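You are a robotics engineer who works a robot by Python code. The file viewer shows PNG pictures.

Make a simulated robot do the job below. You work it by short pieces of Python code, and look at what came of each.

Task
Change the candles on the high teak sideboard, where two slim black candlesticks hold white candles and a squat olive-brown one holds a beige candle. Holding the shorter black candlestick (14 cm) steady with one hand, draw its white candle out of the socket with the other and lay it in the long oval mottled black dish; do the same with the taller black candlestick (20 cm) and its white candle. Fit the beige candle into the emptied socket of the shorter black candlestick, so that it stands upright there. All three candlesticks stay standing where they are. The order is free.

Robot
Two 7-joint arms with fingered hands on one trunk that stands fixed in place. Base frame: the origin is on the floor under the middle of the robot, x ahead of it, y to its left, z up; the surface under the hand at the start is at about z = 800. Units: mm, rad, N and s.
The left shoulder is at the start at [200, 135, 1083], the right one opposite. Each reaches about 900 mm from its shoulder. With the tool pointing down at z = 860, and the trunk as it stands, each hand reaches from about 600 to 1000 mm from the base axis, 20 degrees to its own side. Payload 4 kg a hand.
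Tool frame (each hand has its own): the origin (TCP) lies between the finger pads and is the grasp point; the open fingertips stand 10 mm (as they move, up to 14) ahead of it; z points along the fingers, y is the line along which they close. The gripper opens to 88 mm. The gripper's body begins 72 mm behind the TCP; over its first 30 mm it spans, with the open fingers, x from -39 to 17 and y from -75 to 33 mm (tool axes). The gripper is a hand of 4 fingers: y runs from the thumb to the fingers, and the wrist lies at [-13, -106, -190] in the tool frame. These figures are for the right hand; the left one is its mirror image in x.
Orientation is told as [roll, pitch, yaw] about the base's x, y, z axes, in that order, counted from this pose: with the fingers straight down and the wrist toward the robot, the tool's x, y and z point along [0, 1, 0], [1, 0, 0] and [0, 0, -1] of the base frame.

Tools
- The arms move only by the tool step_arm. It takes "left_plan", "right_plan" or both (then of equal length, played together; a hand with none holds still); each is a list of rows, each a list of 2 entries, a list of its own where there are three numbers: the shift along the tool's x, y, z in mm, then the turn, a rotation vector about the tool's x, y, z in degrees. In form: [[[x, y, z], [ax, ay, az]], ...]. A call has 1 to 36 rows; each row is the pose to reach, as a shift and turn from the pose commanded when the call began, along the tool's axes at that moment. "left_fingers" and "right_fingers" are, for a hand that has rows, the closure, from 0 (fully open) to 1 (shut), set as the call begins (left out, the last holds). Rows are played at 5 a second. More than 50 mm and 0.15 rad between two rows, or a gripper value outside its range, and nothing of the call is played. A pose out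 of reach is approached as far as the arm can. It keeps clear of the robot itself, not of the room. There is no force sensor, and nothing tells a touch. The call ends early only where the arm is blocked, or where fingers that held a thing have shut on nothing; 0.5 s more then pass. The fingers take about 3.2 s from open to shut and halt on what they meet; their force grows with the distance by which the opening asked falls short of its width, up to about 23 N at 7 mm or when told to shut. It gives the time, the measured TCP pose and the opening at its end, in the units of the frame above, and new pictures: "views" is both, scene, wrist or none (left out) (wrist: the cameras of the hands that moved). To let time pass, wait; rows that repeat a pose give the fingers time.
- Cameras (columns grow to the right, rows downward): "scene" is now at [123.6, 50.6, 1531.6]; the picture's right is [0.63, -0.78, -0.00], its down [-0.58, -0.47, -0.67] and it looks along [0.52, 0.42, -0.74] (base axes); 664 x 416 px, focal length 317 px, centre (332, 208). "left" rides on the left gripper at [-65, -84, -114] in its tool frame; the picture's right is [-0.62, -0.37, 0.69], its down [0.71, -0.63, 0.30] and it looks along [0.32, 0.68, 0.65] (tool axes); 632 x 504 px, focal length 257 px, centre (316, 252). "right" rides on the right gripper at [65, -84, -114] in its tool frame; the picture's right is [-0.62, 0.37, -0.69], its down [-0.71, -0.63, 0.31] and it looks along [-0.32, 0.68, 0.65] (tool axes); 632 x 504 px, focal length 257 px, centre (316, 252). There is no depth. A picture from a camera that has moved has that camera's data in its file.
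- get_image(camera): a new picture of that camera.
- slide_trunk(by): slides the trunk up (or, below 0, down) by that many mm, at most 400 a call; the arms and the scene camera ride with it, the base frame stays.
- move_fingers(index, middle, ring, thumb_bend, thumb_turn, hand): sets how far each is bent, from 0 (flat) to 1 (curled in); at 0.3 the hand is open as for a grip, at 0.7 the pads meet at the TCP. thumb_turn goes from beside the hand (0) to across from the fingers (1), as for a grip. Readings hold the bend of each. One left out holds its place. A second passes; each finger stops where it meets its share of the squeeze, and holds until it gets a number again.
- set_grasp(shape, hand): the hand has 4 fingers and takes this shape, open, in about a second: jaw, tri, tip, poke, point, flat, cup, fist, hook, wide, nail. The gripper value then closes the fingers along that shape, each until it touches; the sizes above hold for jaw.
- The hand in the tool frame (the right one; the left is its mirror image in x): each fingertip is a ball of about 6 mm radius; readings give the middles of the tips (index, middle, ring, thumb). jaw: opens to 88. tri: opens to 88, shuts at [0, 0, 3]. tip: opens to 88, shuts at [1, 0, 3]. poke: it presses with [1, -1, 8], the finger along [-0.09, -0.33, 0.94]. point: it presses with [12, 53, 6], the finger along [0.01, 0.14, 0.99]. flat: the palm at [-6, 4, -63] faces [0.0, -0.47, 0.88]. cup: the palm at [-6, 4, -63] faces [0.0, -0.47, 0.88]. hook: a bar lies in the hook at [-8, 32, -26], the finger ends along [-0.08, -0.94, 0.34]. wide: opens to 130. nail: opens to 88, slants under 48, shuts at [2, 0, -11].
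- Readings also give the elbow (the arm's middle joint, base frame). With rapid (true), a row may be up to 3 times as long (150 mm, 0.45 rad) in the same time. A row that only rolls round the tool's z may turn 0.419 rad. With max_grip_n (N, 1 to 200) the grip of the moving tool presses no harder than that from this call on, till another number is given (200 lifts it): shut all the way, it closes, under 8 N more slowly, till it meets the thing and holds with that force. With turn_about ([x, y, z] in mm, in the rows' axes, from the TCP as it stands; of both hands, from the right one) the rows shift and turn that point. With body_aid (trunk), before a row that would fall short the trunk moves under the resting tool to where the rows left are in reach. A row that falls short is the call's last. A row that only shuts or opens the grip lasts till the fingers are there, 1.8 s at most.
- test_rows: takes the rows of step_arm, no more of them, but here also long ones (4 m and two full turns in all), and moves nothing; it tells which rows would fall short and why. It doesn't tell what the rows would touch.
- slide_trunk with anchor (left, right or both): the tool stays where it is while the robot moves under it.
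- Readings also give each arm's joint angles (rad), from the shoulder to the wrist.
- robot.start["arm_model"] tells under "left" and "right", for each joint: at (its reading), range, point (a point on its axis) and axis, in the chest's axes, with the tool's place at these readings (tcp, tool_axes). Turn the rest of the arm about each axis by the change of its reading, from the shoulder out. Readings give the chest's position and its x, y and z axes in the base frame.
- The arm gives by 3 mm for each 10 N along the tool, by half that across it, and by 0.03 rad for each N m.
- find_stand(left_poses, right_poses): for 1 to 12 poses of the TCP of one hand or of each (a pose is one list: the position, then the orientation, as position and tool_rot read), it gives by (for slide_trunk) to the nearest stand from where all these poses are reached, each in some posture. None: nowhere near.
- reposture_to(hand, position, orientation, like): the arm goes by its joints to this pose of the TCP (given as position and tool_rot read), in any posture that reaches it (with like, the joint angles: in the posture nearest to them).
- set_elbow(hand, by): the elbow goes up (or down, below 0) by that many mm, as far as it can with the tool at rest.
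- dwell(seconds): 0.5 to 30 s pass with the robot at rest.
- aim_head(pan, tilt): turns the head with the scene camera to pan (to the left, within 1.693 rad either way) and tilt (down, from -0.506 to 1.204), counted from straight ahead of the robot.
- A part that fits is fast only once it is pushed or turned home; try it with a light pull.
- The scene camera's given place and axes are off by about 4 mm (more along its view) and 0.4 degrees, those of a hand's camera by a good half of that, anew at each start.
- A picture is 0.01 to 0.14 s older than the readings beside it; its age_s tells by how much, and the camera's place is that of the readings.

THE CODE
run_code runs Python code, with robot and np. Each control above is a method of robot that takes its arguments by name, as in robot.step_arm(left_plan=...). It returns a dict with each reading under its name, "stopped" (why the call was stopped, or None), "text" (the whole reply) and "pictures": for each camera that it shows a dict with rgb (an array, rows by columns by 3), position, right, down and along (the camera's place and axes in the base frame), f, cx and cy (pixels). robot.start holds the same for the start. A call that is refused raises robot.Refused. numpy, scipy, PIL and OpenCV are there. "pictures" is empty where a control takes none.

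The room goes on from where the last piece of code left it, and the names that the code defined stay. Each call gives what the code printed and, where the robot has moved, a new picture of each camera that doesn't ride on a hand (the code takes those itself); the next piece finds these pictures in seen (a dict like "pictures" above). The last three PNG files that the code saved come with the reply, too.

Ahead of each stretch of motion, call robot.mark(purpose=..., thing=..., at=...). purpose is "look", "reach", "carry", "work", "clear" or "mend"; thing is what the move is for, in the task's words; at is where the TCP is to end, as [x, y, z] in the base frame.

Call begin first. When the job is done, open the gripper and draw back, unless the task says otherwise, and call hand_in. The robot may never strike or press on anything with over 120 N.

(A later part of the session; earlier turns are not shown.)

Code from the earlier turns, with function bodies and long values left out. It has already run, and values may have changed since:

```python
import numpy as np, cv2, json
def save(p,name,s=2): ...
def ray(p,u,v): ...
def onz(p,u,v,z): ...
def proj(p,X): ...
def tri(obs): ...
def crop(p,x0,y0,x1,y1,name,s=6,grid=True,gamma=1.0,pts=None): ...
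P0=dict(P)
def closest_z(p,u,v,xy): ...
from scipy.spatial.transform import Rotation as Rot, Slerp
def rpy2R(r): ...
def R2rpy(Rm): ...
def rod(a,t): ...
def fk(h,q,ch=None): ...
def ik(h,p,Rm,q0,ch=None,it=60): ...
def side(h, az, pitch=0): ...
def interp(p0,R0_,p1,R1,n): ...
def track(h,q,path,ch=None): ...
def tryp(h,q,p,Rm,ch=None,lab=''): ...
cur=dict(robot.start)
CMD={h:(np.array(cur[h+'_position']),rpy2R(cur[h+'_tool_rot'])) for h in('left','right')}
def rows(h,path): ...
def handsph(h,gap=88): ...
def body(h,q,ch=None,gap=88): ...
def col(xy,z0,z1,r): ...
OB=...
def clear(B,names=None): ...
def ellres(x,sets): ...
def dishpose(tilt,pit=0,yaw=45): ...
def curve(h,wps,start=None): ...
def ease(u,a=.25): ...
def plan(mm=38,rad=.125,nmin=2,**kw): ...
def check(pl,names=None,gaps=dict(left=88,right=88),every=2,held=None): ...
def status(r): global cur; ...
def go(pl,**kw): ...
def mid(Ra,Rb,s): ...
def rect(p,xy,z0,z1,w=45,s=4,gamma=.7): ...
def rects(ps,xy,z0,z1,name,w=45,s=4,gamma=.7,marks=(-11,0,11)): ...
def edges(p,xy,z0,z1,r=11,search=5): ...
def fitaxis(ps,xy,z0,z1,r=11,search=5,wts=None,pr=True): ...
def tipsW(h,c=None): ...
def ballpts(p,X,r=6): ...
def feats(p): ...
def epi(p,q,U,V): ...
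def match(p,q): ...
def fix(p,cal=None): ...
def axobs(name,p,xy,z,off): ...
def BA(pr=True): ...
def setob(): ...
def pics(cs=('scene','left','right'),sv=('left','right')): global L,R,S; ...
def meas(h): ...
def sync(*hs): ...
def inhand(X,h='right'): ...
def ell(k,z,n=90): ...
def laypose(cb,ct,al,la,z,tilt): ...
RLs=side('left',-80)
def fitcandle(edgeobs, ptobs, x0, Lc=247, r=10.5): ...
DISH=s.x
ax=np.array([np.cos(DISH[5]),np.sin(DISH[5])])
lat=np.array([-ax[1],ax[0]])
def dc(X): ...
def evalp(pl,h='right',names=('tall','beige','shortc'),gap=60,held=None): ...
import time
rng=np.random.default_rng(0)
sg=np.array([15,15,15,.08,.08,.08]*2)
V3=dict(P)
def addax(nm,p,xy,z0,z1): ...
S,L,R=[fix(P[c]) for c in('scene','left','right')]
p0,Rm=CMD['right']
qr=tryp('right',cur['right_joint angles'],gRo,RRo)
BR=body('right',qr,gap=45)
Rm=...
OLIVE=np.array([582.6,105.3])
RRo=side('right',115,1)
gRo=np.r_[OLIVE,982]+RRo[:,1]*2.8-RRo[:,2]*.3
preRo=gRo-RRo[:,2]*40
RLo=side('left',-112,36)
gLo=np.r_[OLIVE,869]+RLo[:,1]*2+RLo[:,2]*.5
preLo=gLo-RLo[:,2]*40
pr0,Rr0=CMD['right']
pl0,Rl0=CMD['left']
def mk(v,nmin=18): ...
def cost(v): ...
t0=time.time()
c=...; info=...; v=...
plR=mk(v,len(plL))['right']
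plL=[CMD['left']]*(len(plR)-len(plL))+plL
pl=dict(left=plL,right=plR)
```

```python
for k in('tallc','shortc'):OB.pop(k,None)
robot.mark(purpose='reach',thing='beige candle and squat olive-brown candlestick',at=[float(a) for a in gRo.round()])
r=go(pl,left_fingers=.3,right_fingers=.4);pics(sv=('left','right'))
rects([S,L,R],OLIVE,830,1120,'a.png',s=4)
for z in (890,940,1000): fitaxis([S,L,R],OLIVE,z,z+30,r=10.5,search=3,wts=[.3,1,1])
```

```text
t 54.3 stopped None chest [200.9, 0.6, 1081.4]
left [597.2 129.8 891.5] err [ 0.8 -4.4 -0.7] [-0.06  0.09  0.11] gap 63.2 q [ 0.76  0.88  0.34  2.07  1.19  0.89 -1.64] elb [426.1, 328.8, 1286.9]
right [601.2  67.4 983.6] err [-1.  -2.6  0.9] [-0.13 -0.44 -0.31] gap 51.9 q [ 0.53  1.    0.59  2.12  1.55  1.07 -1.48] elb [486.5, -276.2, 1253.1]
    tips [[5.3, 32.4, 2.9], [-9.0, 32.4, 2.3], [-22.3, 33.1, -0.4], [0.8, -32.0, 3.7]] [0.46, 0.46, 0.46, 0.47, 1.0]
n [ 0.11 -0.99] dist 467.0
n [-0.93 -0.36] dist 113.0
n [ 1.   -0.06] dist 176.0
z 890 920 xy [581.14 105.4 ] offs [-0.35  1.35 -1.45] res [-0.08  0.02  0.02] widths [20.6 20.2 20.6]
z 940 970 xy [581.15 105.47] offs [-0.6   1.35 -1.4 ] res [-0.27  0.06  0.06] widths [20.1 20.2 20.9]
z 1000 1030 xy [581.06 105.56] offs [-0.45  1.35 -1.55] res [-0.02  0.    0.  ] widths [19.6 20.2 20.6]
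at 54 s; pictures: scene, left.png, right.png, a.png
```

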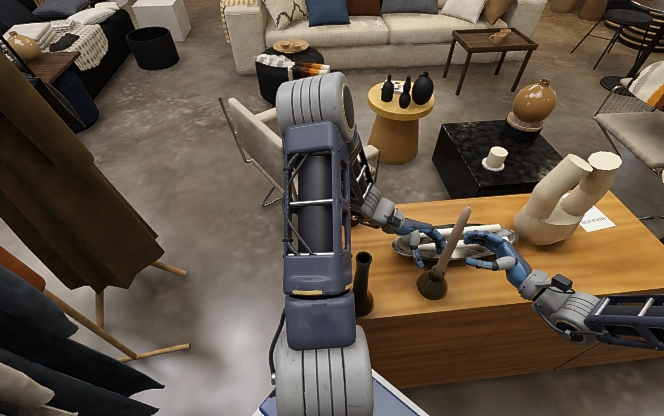

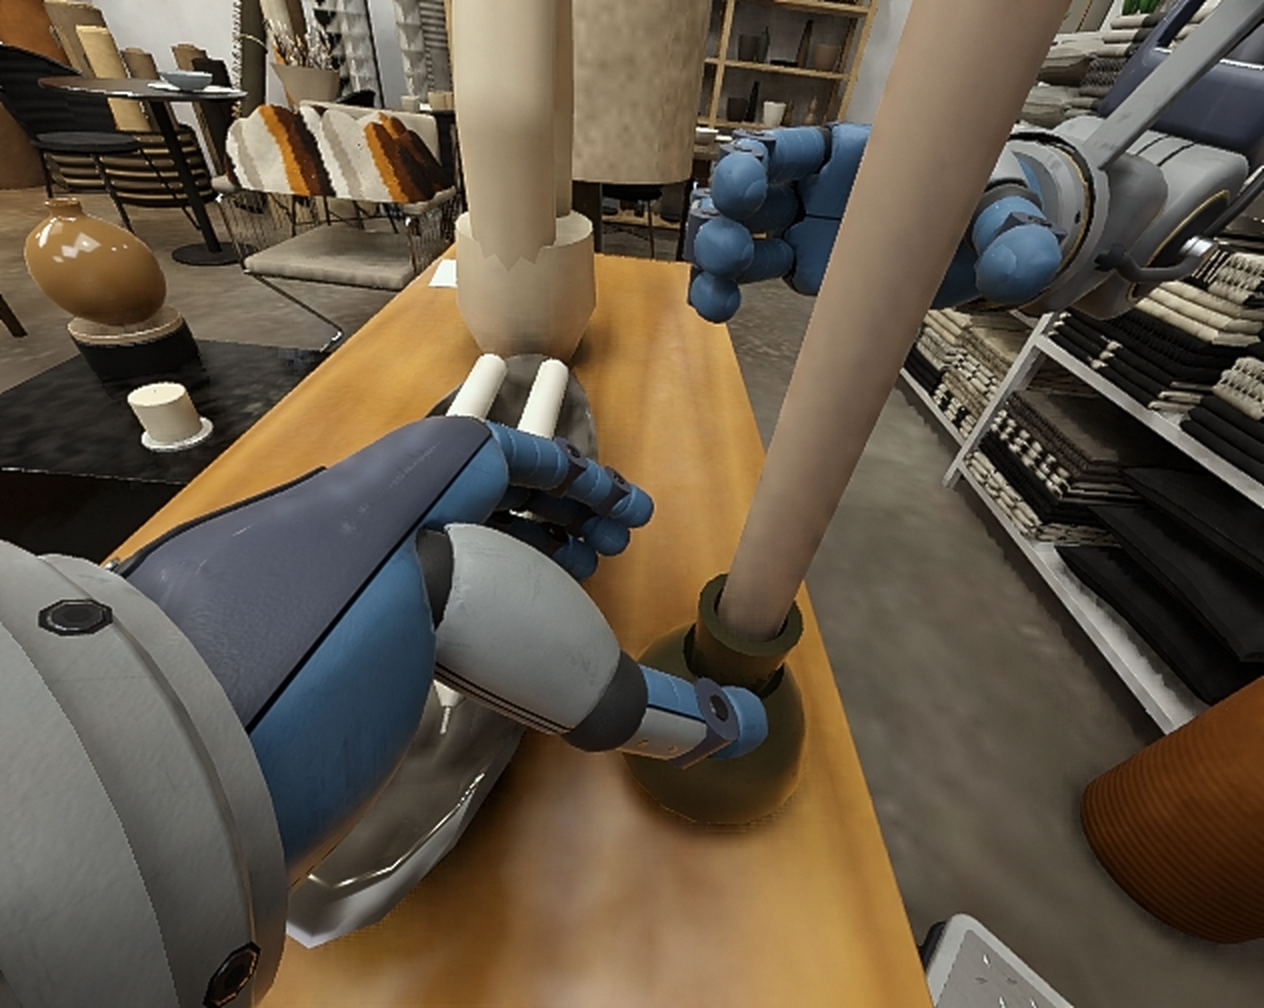

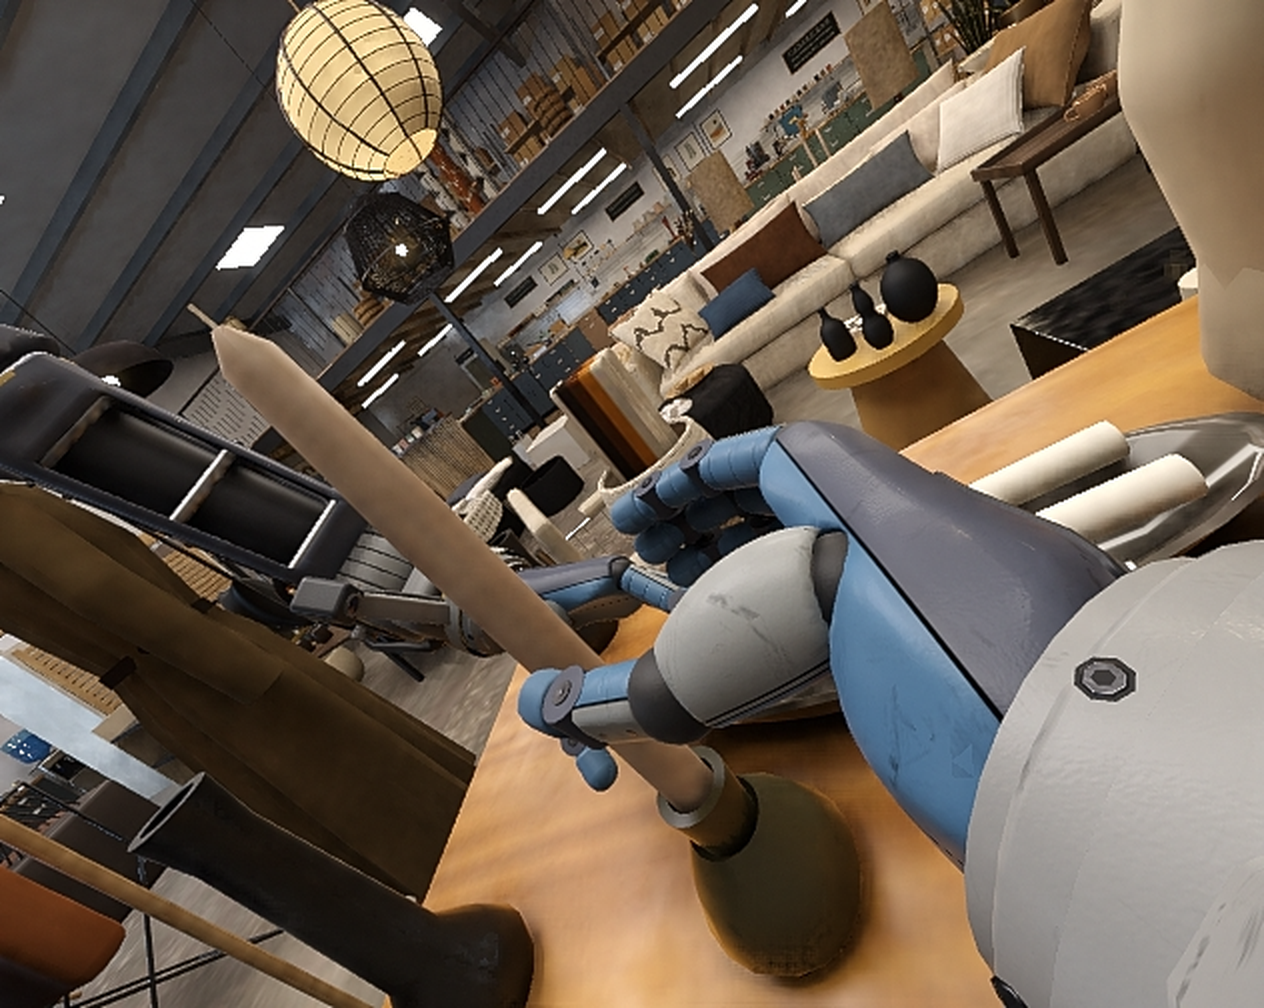

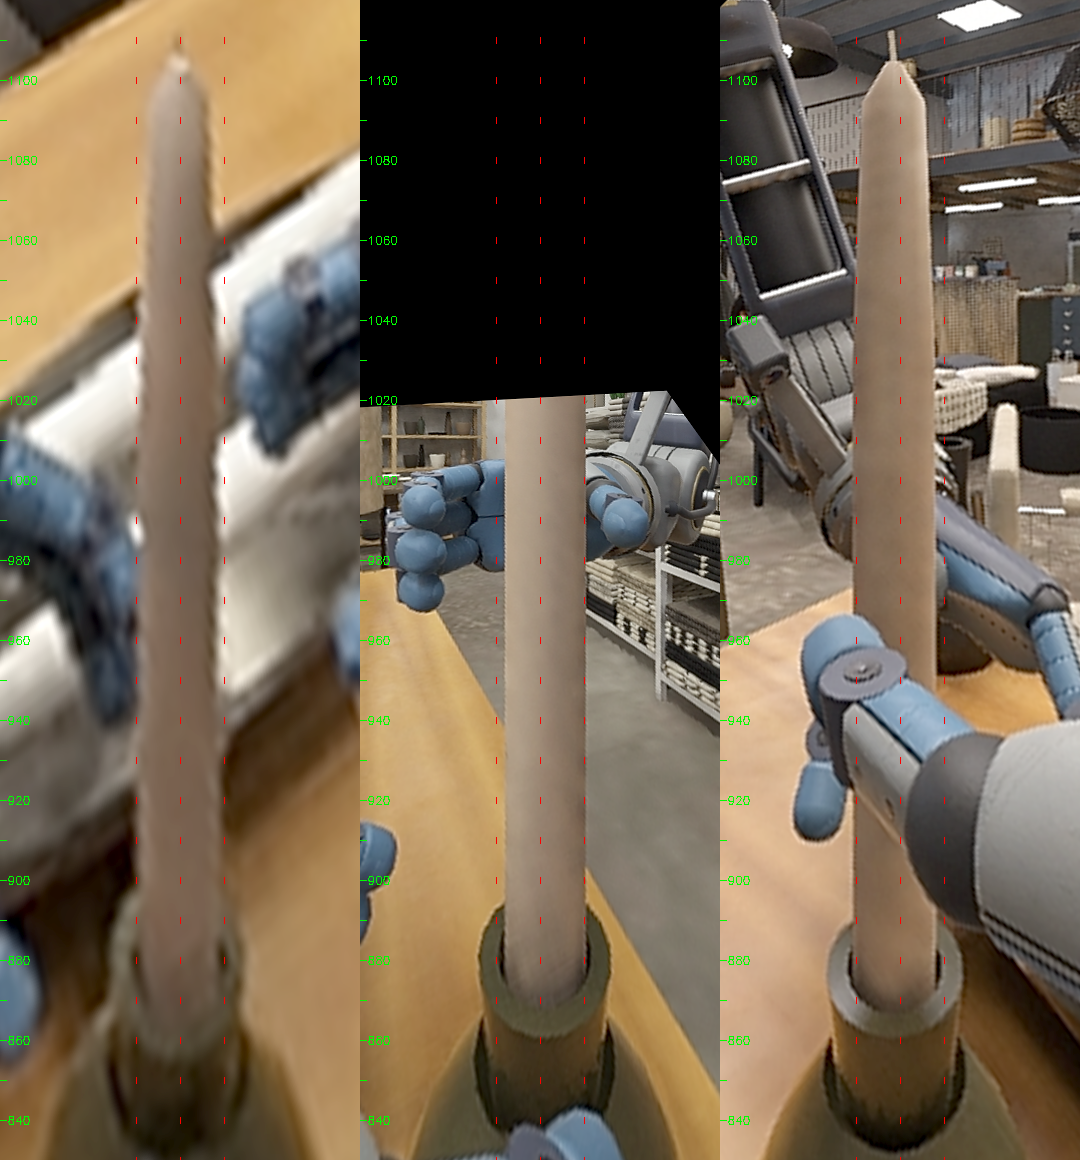

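```python
OLIVE=np.array([581.1,105.5]);sync('left','right')
gRo=np.r_[OLIVE,980]+RRo[:,1]*2.8-RRo[:,2]*.3
gLo=np.r_[OLIVE,870]+RLo[:,1]*1.8+RLo[:,2]*.0
pl=plan(mm=12,left=[(gLo,RLo)],right=[(gRo,RRo)])
check(pl,gaps=dict(left=50,right=42),every=10)
r=go(pl,left_fingers=.43,right_fingers=.52)
sync('left')
r=go({'left':[(gLo,RLo)]*7},left_fingers=1,max_grip_n=12);pics(sv=('left',))
rects([S,L,R],OLIVE,830,1120,'a.png',s=4)
for z in (890,1000): a_=fitaxis([S,L,R],OLIVE,z,z+20,r=10.5,search=4,wts=[.5,1,1]);print(inhand(np.r_[a_,980]),inhand(np.r_[a_,870],'left'))
```

```text
rows 5
0 l [596. 127. 889.] [ 0.75  0.88  0.34  2.07  1.19  0.89 -1.65] {'olive': (14, 12), 'beige': (17, 12), 'c1': (29, 10), 'c2': (49, 11), 'dish': (32, 8)} LR 53 low 861
0 r [599.  72. 983.] [ 0.53  1.    0.59  2.12  1.55  1.07 -1.48] {'beige': (25, 12)} LR 53 low 921
4 l [583. 105. 870.] [ 0.75  0.93  0.37  2.13  1.27  0.82 -1.76] {'tall': (57, 27), 'olive': (-1, 8), 'beige': (12, 13), 'c1': (23, 11), 'c2': (56, 11), 'dish': (27, 9)} LR 31 low 842
4 r [584. 106. 980.] [ 0.47  1.02  0.63  2.17  1.66  1.03 -1.58] {'beige': (6, 12)} LR 31 low 918
every row is in reach
left fingertips at the last pose, as now bent (base frame): [[615.0, 88.0, 873.0], [617.0, 95.0, 861.0], [622.0, 105.0, 852.0], [546.0, 119.0, 869.0]]
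right fingertips at the last pose, as now bent (base frame): [[612.0, 125.0, 985.0], [612.0, 125.0, 970.0], [614.0, 122.0, 956.0], [553.0, 97.0, 979.0]]
t 55.8 stopped None chest [200.9, 0.7, 1081.2]
left [582.9 107.4 869.9] err [ 0.1  2.6 -0.1] [-0.06  0.09  0.23] gap 50.5 q [ 0.74  0.92  0.35  2.13  1.28  0.84 -1.77] elb [435.3, 331.0, 1274.0]
    tips [[-5.0, 30.5, 2.5], [9.1, 32.0, 3.9], [23.2, 31.8, -0.1], [0.2, -32.6, 3.0]] [0.47, 0.47, 0.47, 0.46, 1.0]
right [583.5 108.6 979.6] err [-0.3  2.2 -0.4] [0.21 0.04 0.27] gap 42.2 q [ 0.47  1.02  0.63  2.17  1.66  1.03 -1.58] elb [498.4, -260.0, 1242.8]
    tips [[5.8, 27.1, 4.8], [-8.5, 26.8, 3.1], [-22.7, 28.3, 0.0], [0.1, -28.2, 1.8]] [0.5, 0.5, 0.5, 0.5, 1.0]
t 57.6 stopped None chest [200.9, 0.7, 1081.2]
left [582.7 103.6 870.2] err [-0.1 -1.2  0.2] [-0.12  0.24 -0.46] gap 30.7 q [ 0.73  0.92  0.35  2.13  1.27  0.84 -1.76] elb [436.5, 329.3, 1277.0]
    tips [[-4.4, 21.0, 2.7], [10.2, 21.5, 4.1], [23.4, 16.4, 0.6], [-0.2, -23.9, 2.6]] [0.57, 0.55, 0.61, 0.55, 1.0]
right [583.6 108.3 979.6] err [-0.2  1.9 -0.4] [0.21 0.04 0.27] gap 42.2 q [ 0.47  1.02  0.63  2.17  1.66  1.03 -1.58] elb [498.4, -260.0, 1242.8]
    tips [[5.8, 27.1, 4.8], [-8.5, 26.8, 3.1], [-22.7, 28.3, 0.0], [0.1, -28.2, 1.8]] [0.5, 0.5, 0.5, 0.5, 1.0]
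n [ 0.12 -0.99] dist 466.0
n [-0.83 -0.55] dist 96.0
n [ 0.98 -0.19] dist 140.0
z 890 910 xy [581.27 105.09] offs [-0.05  0.25  0.4 ] res [-0.48  0.17  0.15] widths [21.  20.  20.7]
[ 0.38 -3.48 -1.92] [ 0.65 -1.89 -0.55]
z 1000 1020 xy [582.83 108.39] offs [ 0.   -3.95  0.3 ] res [ 2.67 -0.92 -0.86] widths [20.5 21.  20.7]
[ 0.41 -0.66  0.41] [ 2.79 -1.71 -3.51]
at 58 s; pictures: scene, left.png, a.png
```

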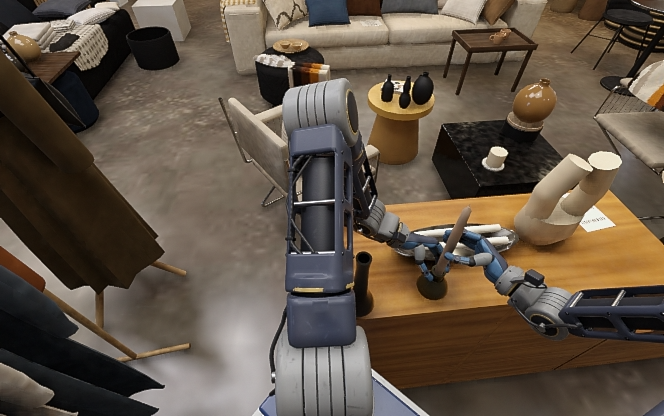

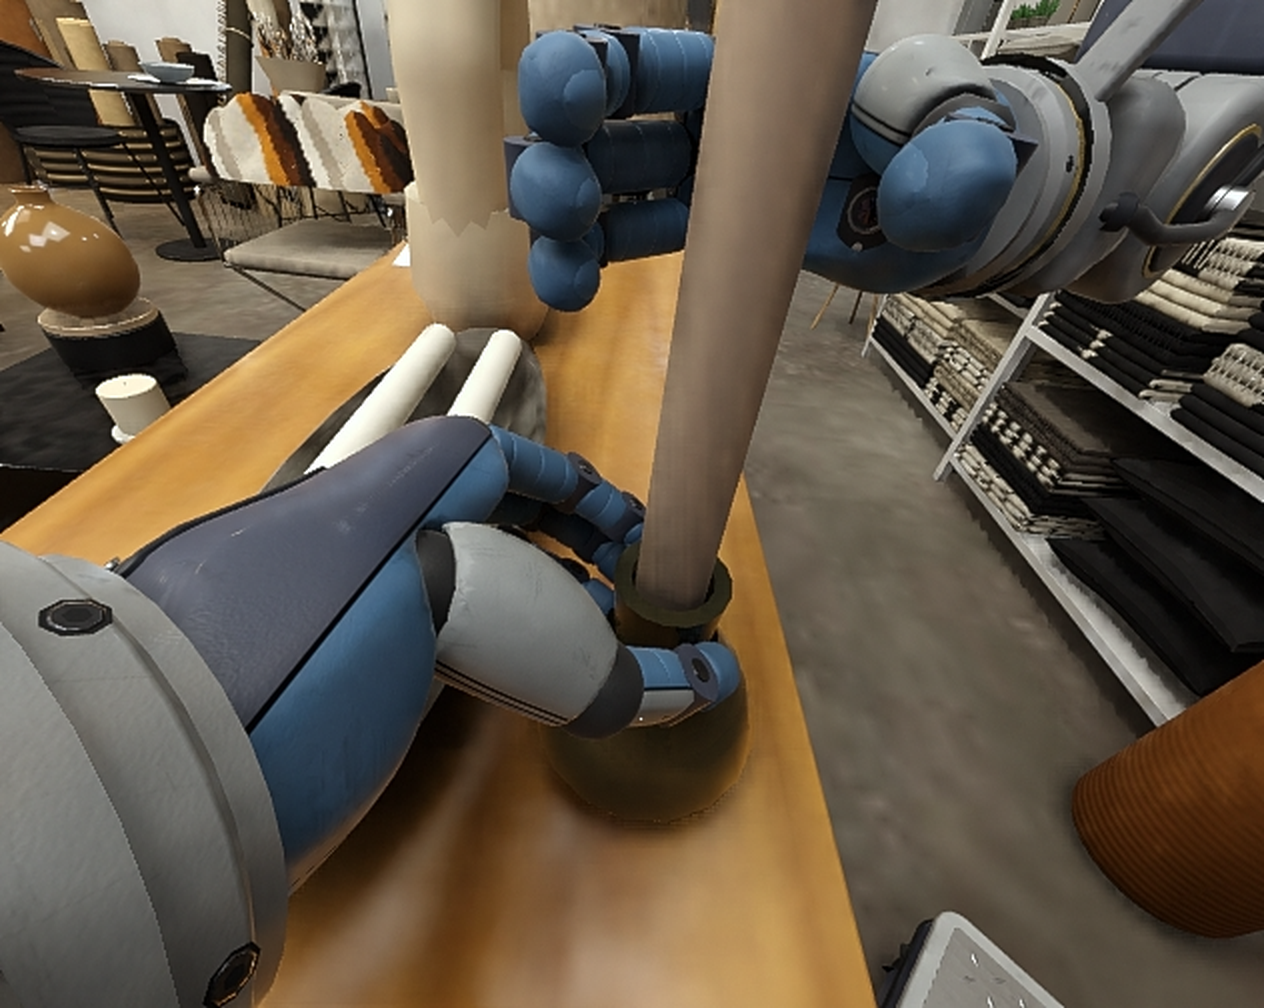

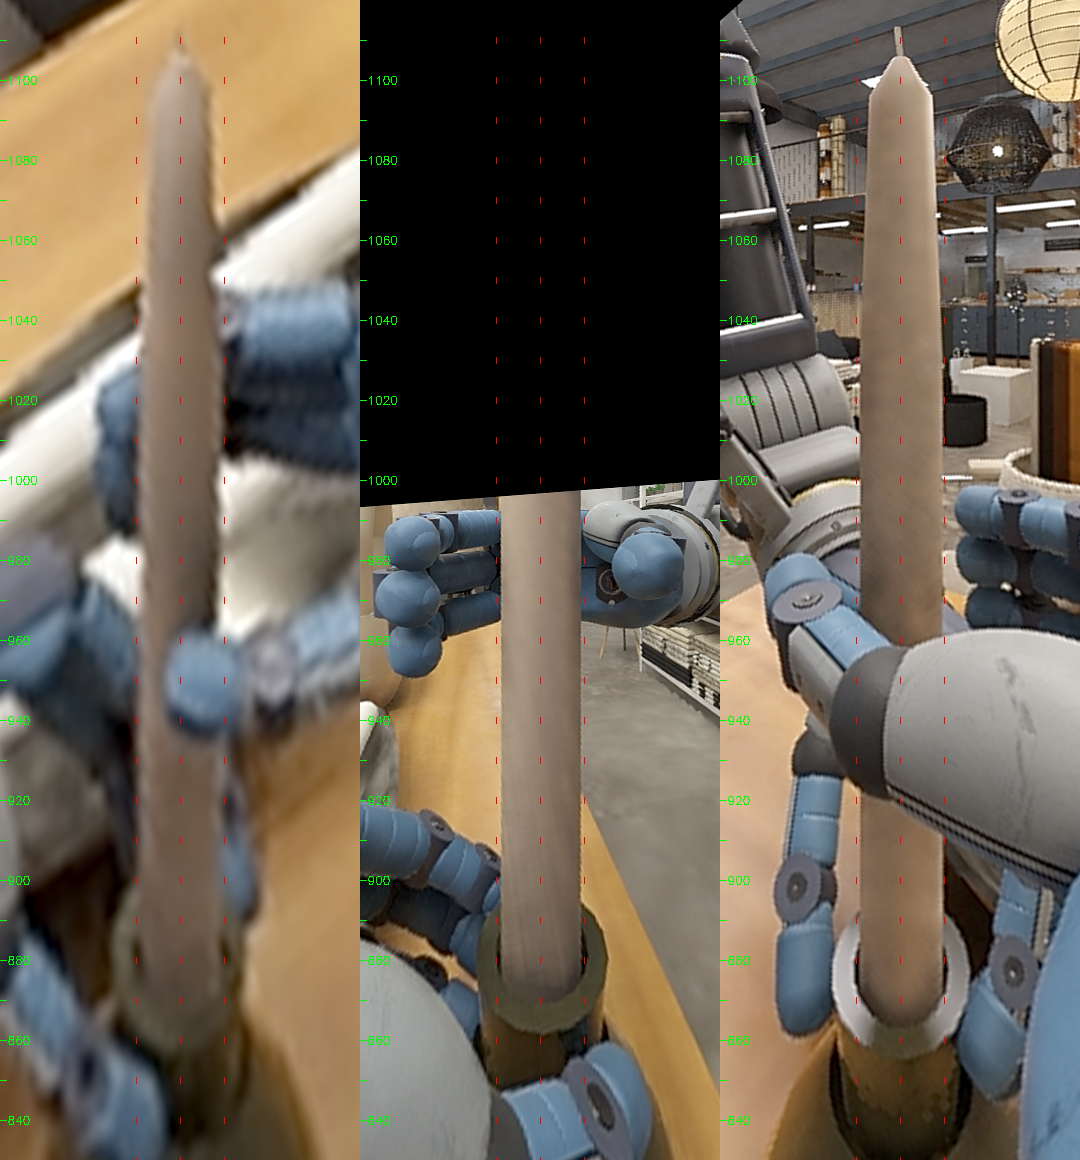

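```python
sync('right');p0,Rm=CMD['right']
r=go({'right':[(p0-Rm[:,2]*1.9,Rm)]*7},right_fingers=1,max_grip_n=12);pics(sv=('left',))
rects([S,L,R],OLIVE,830,1120,'a.png',s=4)
for z in (890,): a_=fitaxis([S,L,R],OLIVE,z,z+20,r=10.5,search=4,wts=[.5,1,1]);print(inhand(np.r_[a_,980]),inhand(np.r_[a_,870],'left'))
```

```text
t 59.5 stopped None chest [200.9, 0.7, 1081.2]
left [582.7 103.8 870. ] err [-0.1 -1.   0. ] [-0.12  0.24 -0.46] gap 30.1 q [ 0.73  0.92  0.35  2.13  1.27  0.84 -1.76] elb [436.5, 329.3, 1277.0]
    tips [[-5.4, 20.4, 3.4], [8.3, 22.4, 3.5], [23.4, 16.4, 0.6], [0.6, -22.8, 2.6]] [0.57, 0.55, 0.61, 0.55, 1.0]
right [586.4 106.7 980.9] err [2.  0.1 1.3] [0. 0. 0.] gap 12.5 q [ 0.47  1.02  0.63  2.16  1.65  1.03 -1.57] elb [498.4, -260.3, 1246.7]
    tips [[5.8, 8.3, 3.0], [-8.9, 9.9, 4.1], [-23.0, 10.0, -0.2], [-0.3, -17.7, 1.5]] [0.68, 0.67, 0.66, 0.6, 1.0]
n [ 0.12 -0.99] dist 466.0
n [-0.84 -0.55] dist 96.0
n [ 0.98 -0.18] dist 141.0
z 890 910 xy [581.31 104.53] offs [0.3 0.6 0.6] res [-0.69  0.24  0.22] widths [21.1 19.9 20.7]
[-0.89 -5.53  0.22] [ 0.09 -1.56 -0.11]
at 59 s; pictures: scene, left.png, a.png
```

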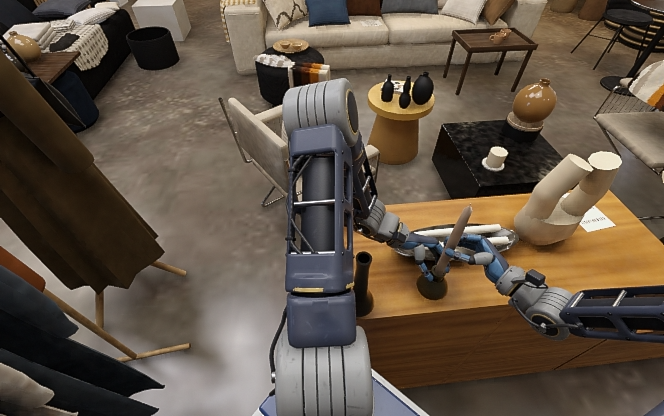

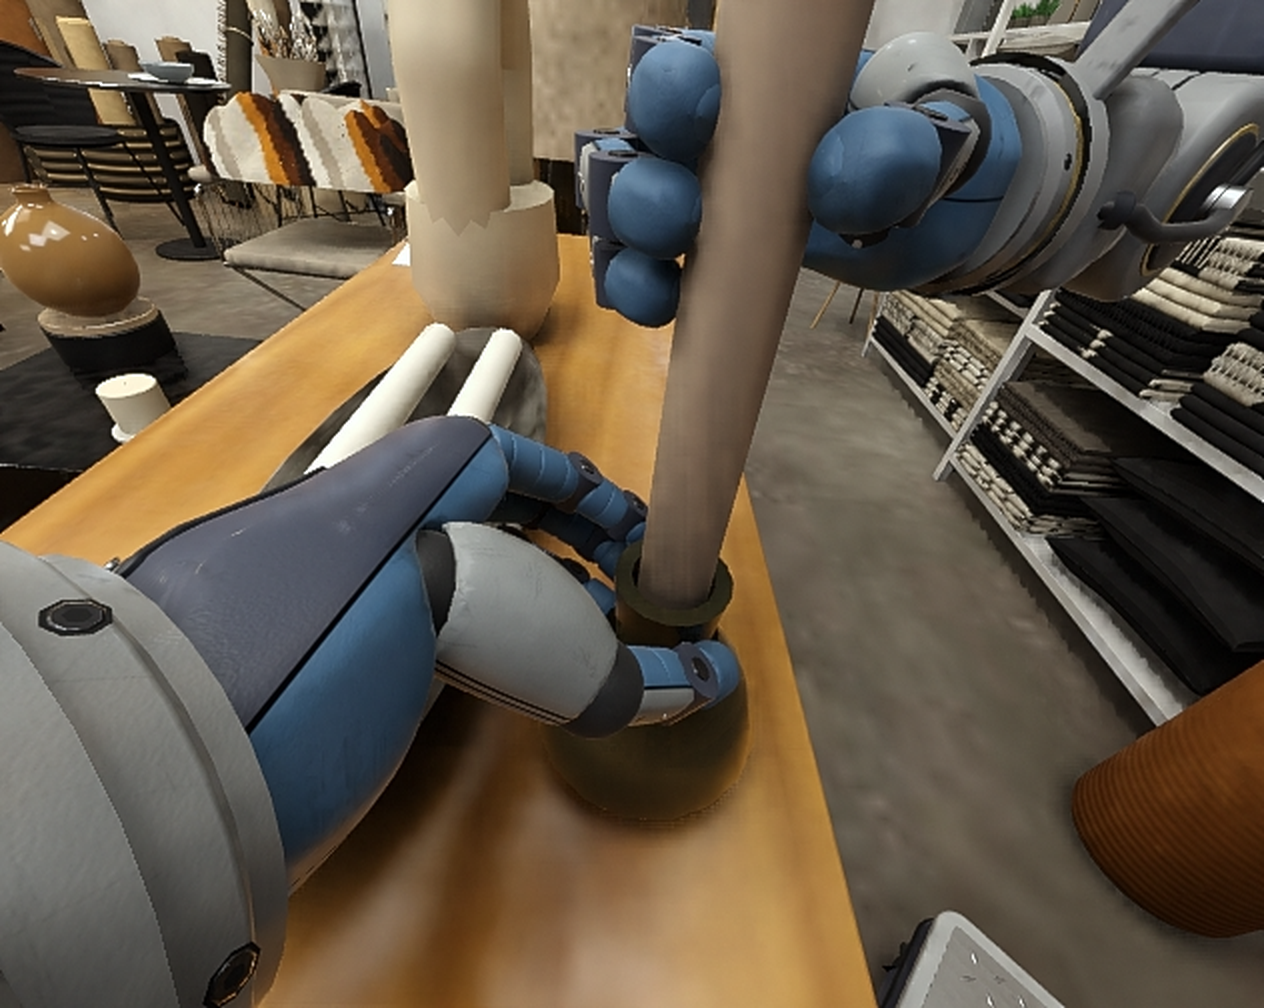

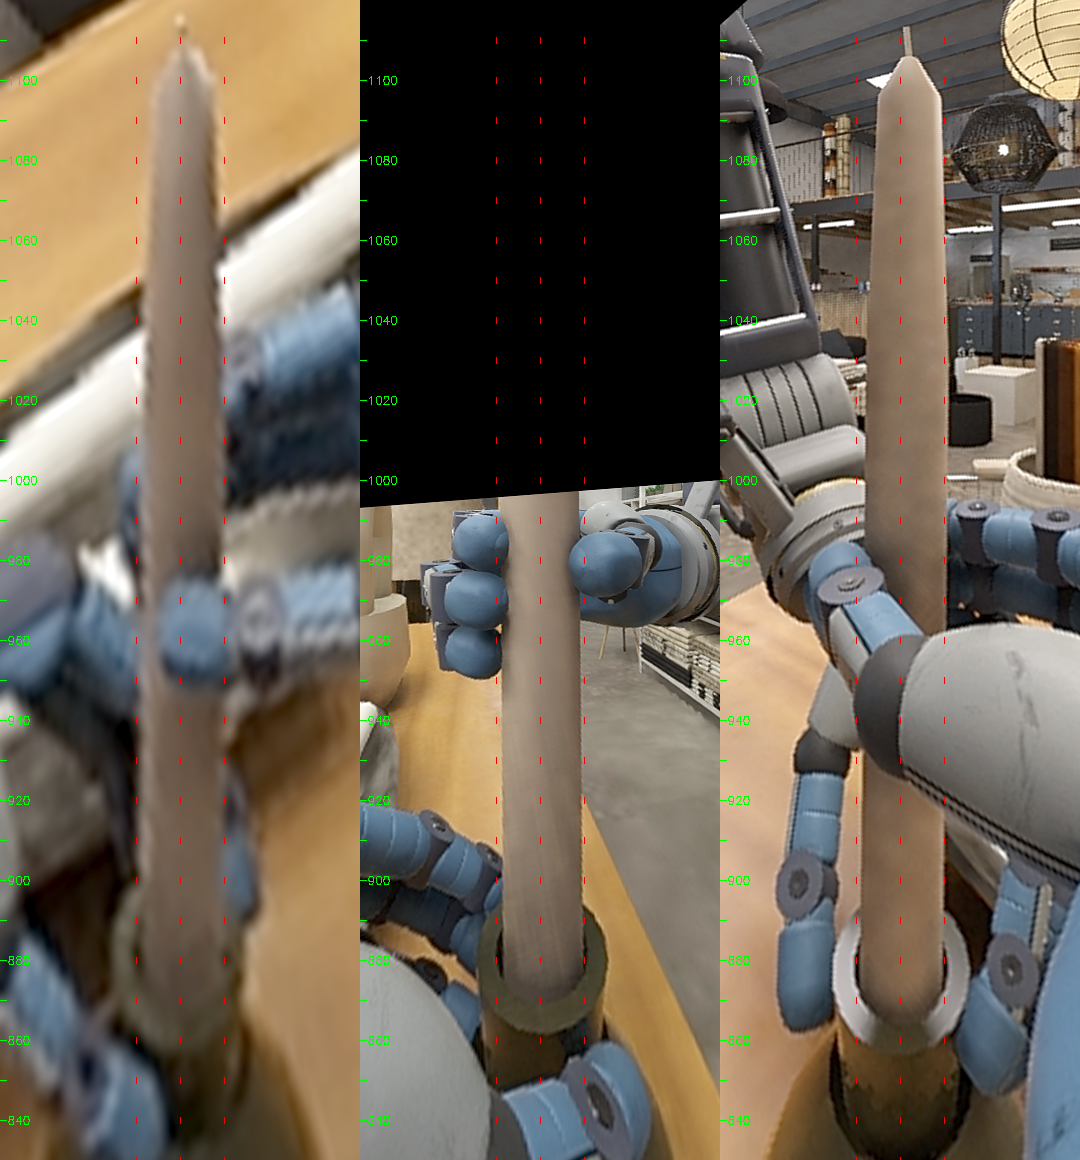

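```python
p0,Rm=CMD['right']
robot.mark(purpose='work',thing='beige candle, out of the olive-brown candlestick',at=[586,107,1036])
r=go({'right':[(p0+[0,0,z],Rm) for z in (2,5,9,14,20,28,37,47,55)]});pics(sv=('left',))
rects([S,L,R],OLIVE,860,1180,'a.png',s=3.7)
for z in (918,970): a_=fitaxis([S,L],OLIVE,z,z+15,r=10.5,search=5)
```

```text
t 61.7 stopped None chest [200.9, 0.7, 1081.2]
left [582.6 103.5 869.9] err [-0.2 -1.3 -0.1] [-0.12  0.24 -0.46] gap 30.2 q [ 0.73  0.92  0.35  2.13  1.27  0.84 -1.76] elb [436.5, 329.3, 1277.0]
    tips [[-5.2, 19.9, 2.7], [8.3, 22.4, 3.5], [22.9, 15.2, 0.3], [-1.4, -23.5, 2.7]] [0.58, 0.55, 0.62, 0.55, 1.0]
right [ 585.   105.9 1034.2] err [ 0.6 -0.7 -0.4] [0. 0. 0.] gap 11.5 q [ 0.51  0.87  0.68  2.21  1.67  1.04 -1.46] elb [467.2, -256.7, 1291.9]
    tips [[5.8, 8.3, 3.0], [-10.3, 8.7, 2.5], [-23.0, 10.0, -0.2], [0.6, -15.6, 2.4]] [0.69, 0.68, 0.67, 0.6, 1.0]
n [ 0.12 -0.99] dist 466.0
n [-0.83 -0.55] dist 96.0
n [ 0.99 -0.17] dist 140.0
z 918 933 xy [579.37 100.42] offs [4.85 4.25] res [-0.  0.] widths [21.2 19.6]
z 970 985 xy [580.68 101.32] offs [4.1  2.65] res [0. 0.] widths [20.3 19.4]
at 62 s; pictures: scene, left.png, a.png
```

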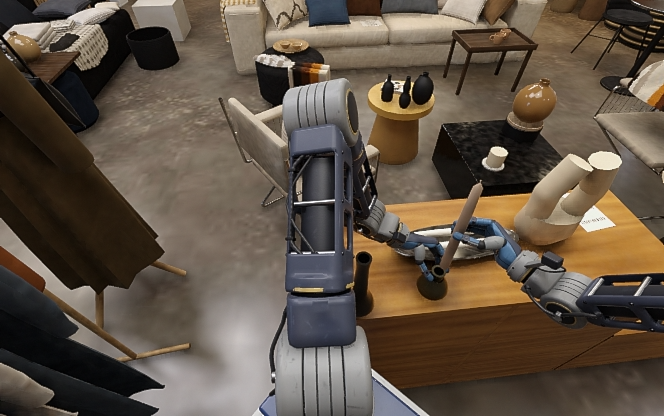

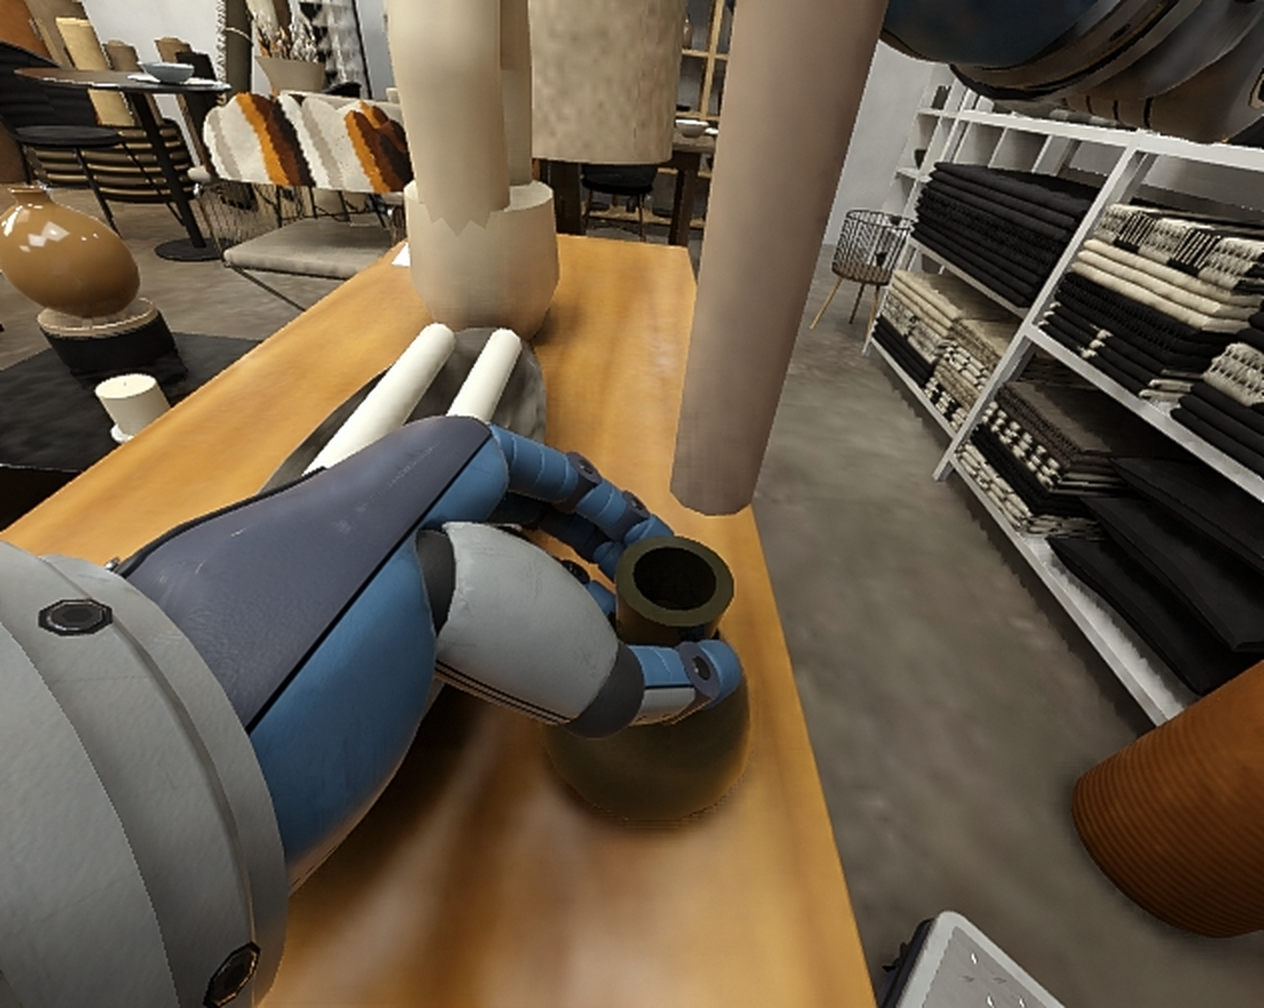

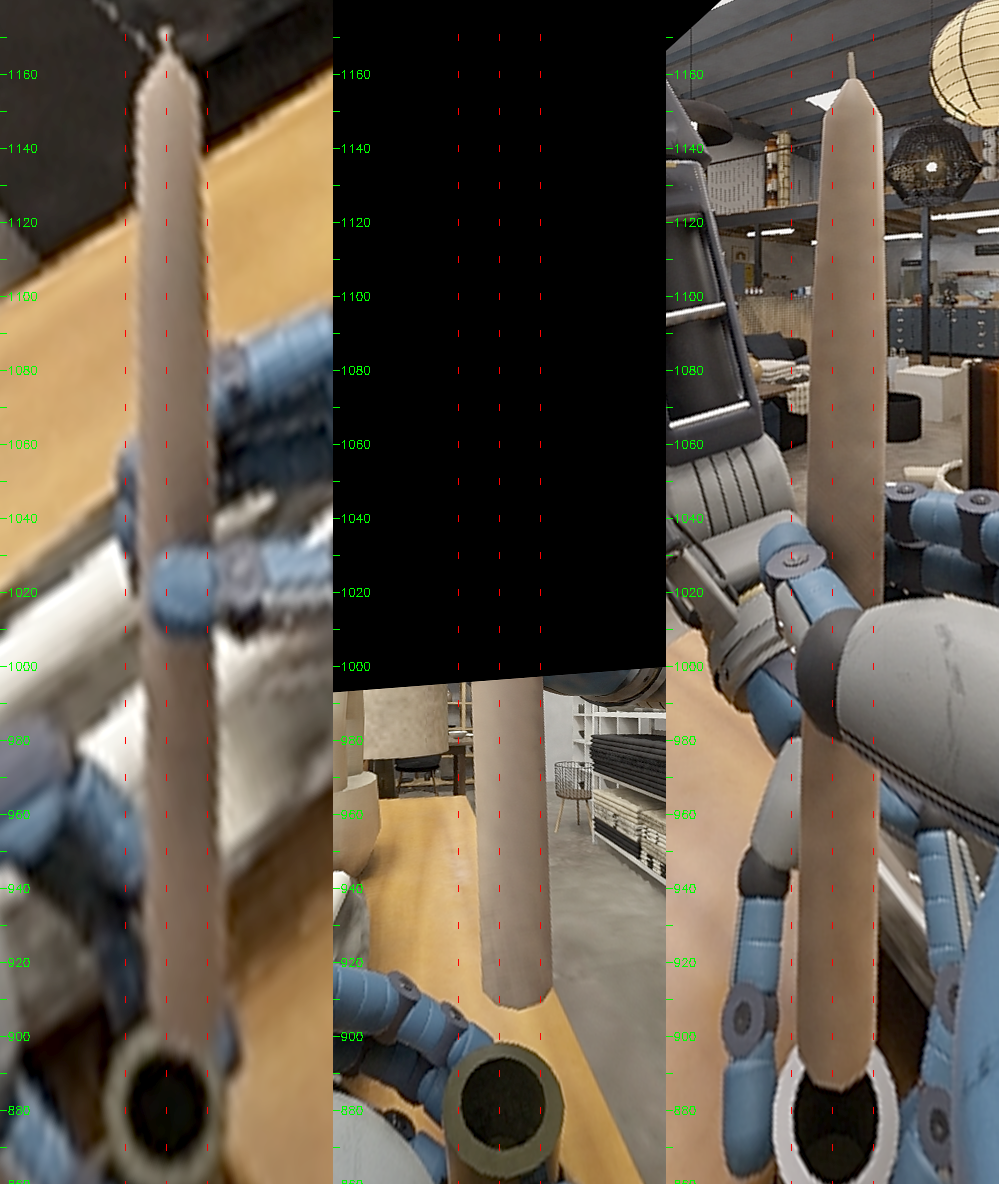

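```python
sync('left','right');pr0,Rr0=CMD['right'];pl0,Rl0=CMD['left']
cb=inhand([581,98.7,911]);ct=inhand([586.2,105.6,1158]);print(cb,ct)
SHORT=np.array([636.2,408.4]);setob()
for k in('tallc','shortc','beige'):OB.pop(k,None)
def uppose(cb,ct,xy,zb,az):
    a=(ct-cb)/np.linalg.norm(ct-cb);Rm=side('right',az)@Rot.align_vectors([[1,0,0]],[a])[0].as_matrix()
    return np.r_[xy,zb]-Rm@cb,Rm
pI,RI=uppose(cb,ct,SHORT,962,108)
gLs=np.r_[SHORT,912]+RLs[:,2]*.0+RLs[:,1]*2
plL=[CMD['left']]*4+plan(nmin=19,left=[(pl0-Rl0[:,2]*35+[0,0,6],Rl0),((612,290,1000),mid(Rl0,RLs,.45)),(gLs-RLs[:,2]*12+[0,0,64],RLs),(gLs,RLs)])['left']
plR=[CMD['right']]*8+plan(nmin=19,right=[((612,215,1095),mid(Rr0,RI,.4)),(pI,RI)])['right']
plL+= [plL[-1]]*(len(plR)-len(plL))
pl=dict(left=plL,right=plR)
check(pl,gaps=dict(left=62,right=20),every=1,held=(-123,124))
```

```text
[-123.25   -6.81   -3.1 ] [123.78   1.08  -2.49]
rows 27
0 l [583. 104. 870.] [ 0.73  0.92  0.35  2.13  1.27  0.84 -1.76] {'tall': (58, 27), 'olive': (3, 8), 'c1': (23, 11), 'c2': (56, 20), 'dish': (26, 9)} LR 21 low 842
0 r [ 585.  106. 1034.] [ 0.51  0.87  0.68  2.2   1.67  1.04 -1.46] {'olive': (11, 47)} LR 21 low 900
1 l [583. 104. 870.] [ 0.73  0.92  0.35  2.13  1.27  0.84 -1.76] {'tall': (58, 27), 'olive': (3, 8), 'c1': (23, 11), 'c2': (56, 20), 'dish': (26, 9)} LR 21 low 842
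1 r [ 585.  106. 1034.] [ 0.51  0.87  0.68  2.2   1.67  1.04 -1.46] {'olive': (11, 47)} LR 21 low 900
2 l [583. 104. 870.] [ 0.73  0.92  0.35  2.13  1.27  0.84 -1.76] {'tall': (58, 27), 'olive': (3, 8), 'c1': (23, 11), 'c2': (56, 20), 'dish': (26, 9)} LR 21 low 842
2 r [ 585.  106. 1034.] [ 0.51  0.87  0.68  2.2   1.67  1.04 -1.46] {'olive': (11, 47)} LR 21 low 900
3 l [583. 104. 870.] [ 0.73  0.92  0.35  2.13  1.27  0.84 -1.76] {'tall': (58, 27), 'olive': (3, 8), 'c1': (23, 11), 'c2': (56, 20), 'dish': (26, 9)} LR 21 low 842
3 r [ 585.  106. 1034.] [ 0.51  0.87  0.68  2.2   1.67  1.04 -1.46] {'olive': (11, 47)} LR 21 low 900
4 l [583. 105. 872.] [ 0.73  0.92  0.35  2.12  1.27  0.84 -1.75] {'tall': (59, 27), 'olive': (5, 8), 'c1': (23, 11), 'c2': (56, 11), 'dish': (26, 9)} LR 21 low 844
4 r [ 585.  106. 1034.] [ 0.51  0.87  0.68  2.2   1.67  1.04 -1.46] {'olive': (11, 47)} LR 21 low 900
5 l [586. 110. 877.] [ 0.73  0.9   0.34  2.11  1.25  0.86 -1.72] {'olive': (10, 12), 'c1': (26, 11), 'c2': (54, 11), 'dish': (28, 8)} LR 24 low 849
5 r [ 585.  106. 1034.] [ 0.51  0.87  0.68  2.2   1.67  1.04 -1.46] {'olive': (11, 47)} LR 24 low 900
6 l [590. 119. 886.] [ 0.73  0.88  0.33  2.1   1.22  0.89 -1.68] {'olive': (14, 12), 'c1': (30, 10), 'c2': (53, 11), 'dish': (32, 8)} LR 23 low 859
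6 r [ 585.  106. 1034.] [ 0.51  0.87  0.68  2.2   1.67  1.04 -1.46] {'olive': (11, 47)} LR 23 low 900
7 l [594. 132. 898.] [ 0.74  0.85  0.32  2.07  1.18  0.92 -1.62] {'olive': (26, 12), 'c1': (35, 9), 'c2': (55, 11), 'dish': (40, 8)} LR 24 low 871
7 r [ 585.  106. 1034.] [ 0.51  0.87  0.68  2.2   1.67  1.04 -1.46] {'olive': (11, 47)} LR 24 low 900
8 l [597. 150. 914.] [ 0.76  0.82  0.3   2.04  1.13  0.98 -1.56] {'olive': (46, 4), 'c1': (40, 8), 'dish': (55, 8)} LR 32 low 886
8 r [ 586.  108. 1036.] [ 0.5   0.87  0.69  2.2   1.67  1.03 -1.45] {'olive': (12, 47)} LR 32 low 901
9 l [600. 171. 934.] [ 0.79  0.79  0.28  2.01  1.1   1.04 -1.5 ] {'c1': (54, 8)} LR 43 low 906
9 r [ 587.  114. 1041.] [ 0.49  0.86  0.7   2.2   1.69  1.03 -1.45] {'olive': (18, 47)} LR 43 low 906
10 l [603. 194. 953.] [ 0.83  0.78  0.27  1.97  1.08  1.12 -1.44] {} LR 53 low 925
10 r [ 590.  123. 1049.] [ 0.48  0.84  0.71  2.19  1.72  1.01 -1.44] {'olive': (29, 47)} LR 53 low 915
11 l [605. 217. 971.] [ 0.87  0.77  0.26  1.94  1.08  1.19 -1.39] {} LR 61 low 943
11 r [ 594.  137. 1060.] [ 0.46  0.82  0.74  2.18  1.77  1.   -1.44] {'olive': (45, 47)} LR 61 low 926
12 l [607. 241. 986.] [ 0.91  0.77  0.25  1.9   1.09  1.26 -1.34] {} LR 66 low 958
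12 r [ 599.  156. 1073.] [ 0.43  0.8   0.77  2.16  1.82  0.97 -1.43] {} LR 66 low 939
13 l [609. 266. 996.] [ 0.95  0.79  0.24  1.85  1.1   1.32 -1.29] {'short': (57, 21)} LR 71 low 968
13 r [ 604.  175. 1085.] [ 0.39  0.79  0.79  2.14  1.88  0.94 -1.43] {} LR 71 low 950
14 l [ 612.  290. 1000.] [ 0.98  0.83  0.23  1.79  1.11  1.37 -1.25] {'short': (45, 21)} LR 76 low 971
14 r [ 608.  195. 1092.] [ 0.35  0.79  0.81  2.11  1.94  0.91 -1.44] {} LR 76 low 958
15 l [617. 319. 999.] [ 1.02  0.88  0.22  1.73  1.14  1.42 -1.19] {'short': (31, 20)} LR 87 low 970
15 r [ 612.  216. 1095.] [ 0.3   0.8   0.81  2.08  1.99  0.89 -1.46] {} LR 87 low 961
16 l [622. 354. 996.] [ 1.06  0.95  0.22  1.64  1.18  1.47 -1.12] {'short': (23, 11)} LR 100 low 961
16 r [ 616.  237. 1095.] [ 0.25  0.82  0.82  2.05  2.05  0.87 -1.49] {} LR 100 low 961
17 l [628. 386. 991.] [ 1.1   1.02  0.21  1.56  1.23  1.5  -1.05] {'short': (18, 10)} LR 107 low 941
17 r [ 619.  259. 1095.] [ 0.19  0.84  0.82  2.01  2.1   0.85 -1.53] {} LR 107 low 960
18 l [633. 411. 984.] [ 1.12  1.08  0.22  1.5   1.27  1.52 -0.99] {'short': (19, 8)} LR 107 low 923
18 r [ 623.  281. 1095.] [ 0.14  0.86  0.82  1.97  2.16  0.83 -1.56] {} LR 107 low 960
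19 l [636. 421. 976.] [ 1.13  1.12  0.22  1.46  1.29  1.53 -0.97] {'short': (19, 8)} LR 94 low 911
19 r [ 626.  303. 1094.] [ 0.08  0.88  0.81  1.92  2.21  0.81 -1.59] {} LR 94 low 960
20 l [637. 420. 961.] [ 1.12  1.15  0.21  1.45  1.29  1.52 -0.99] {'short': (15, 8)} LR 73 low 895
20 r [ 629.  326. 1093.] [ 0.03  0.9   0.81  1.87  2.25  0.79 -1.61] {} LR 73 low 959
21 l [638. 417. 941.] [ 1.12  1.19  0.21  1.43  1.28  1.52 -1.01] {'short': (9, 12)} LR 55 low 876
21 r [ 632.  349. 1092.] [-0.03  0.93  0.8   1.81  2.3   0.77 -1.64] {'short': (40, 47)} LR 55 low 957
22 l [638. 414. 925.] [ 1.11  1.23  0.21  1.42  1.28  1.51 -1.04] {'short': (8, 12)} LR 45 low 860
22 r [ 634.  371. 1090.] [-0.09  0.95  0.8   1.76  2.34  0.75 -1.66] {'short': (21, 47)} LR 45 low 956
23 l [638. 410. 915.] [ 1.11  1.25  0.21  1.42  1.28  1.5  -1.05] {'short': (8, 12)} LR 43 low 850
23 r [ 636.  389. 1088.] [-0.13  0.97  0.79  1.71  2.37  0.74 -1.68] {'short': (9, 47)} LR 43 low 954
24 l [638. 409. 912.] [ 1.11  1.25  0.21  1.42  1.28  1.5  -1.06] {'short': (9, 12)} LR 39 low 847
24 r [ 637.  402. 1087.] [-0.17  0.99  0.78  1.67  2.39  0.72 -1.69] {'short': (3, 47)} LR 39 low 952
25 l [638. 409. 912.] [ 1.11  1.25  0.21  1.42  1.28  1.5  -1.06] {'short': (9, 12)} LR 37 low 847
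25 r [ 638.  409. 1086.] [-0.18  1.    0.78  1.65  2.4   0.72 -1.7 ] {'short': (2, 47)} LR 37 low 951
26 l [638. 409. 912.] [ 1.11  1.25  0.21  1.42  1.28  1.5  -1.06] {'short': (9, 12)} LR 37 low 847
26 r [ 638.  412. 1085.] [-0.19  1.    0.78  1.64  2.41  0.72 -1.7 ] {'short': (2, 47)} LR 37 low 951
every row is in reach
left fingertips at the last pose, as now bent (base frame): [[657.0, 410.0, 919.0], [659.0, 410.0, 905.0], [651.0, 412.0, 890.0], [614.0, 402.0, 915.0]]
right fingertips at the last pose, as now bent (base frame): [[645.0, 418.0, 1090.0], [645.0, 418.0, 1075.0], [649.0, 416.0, 1062.0], [623.0, 410.0, 1084.0]]
at 62 s; pictures: scene
```

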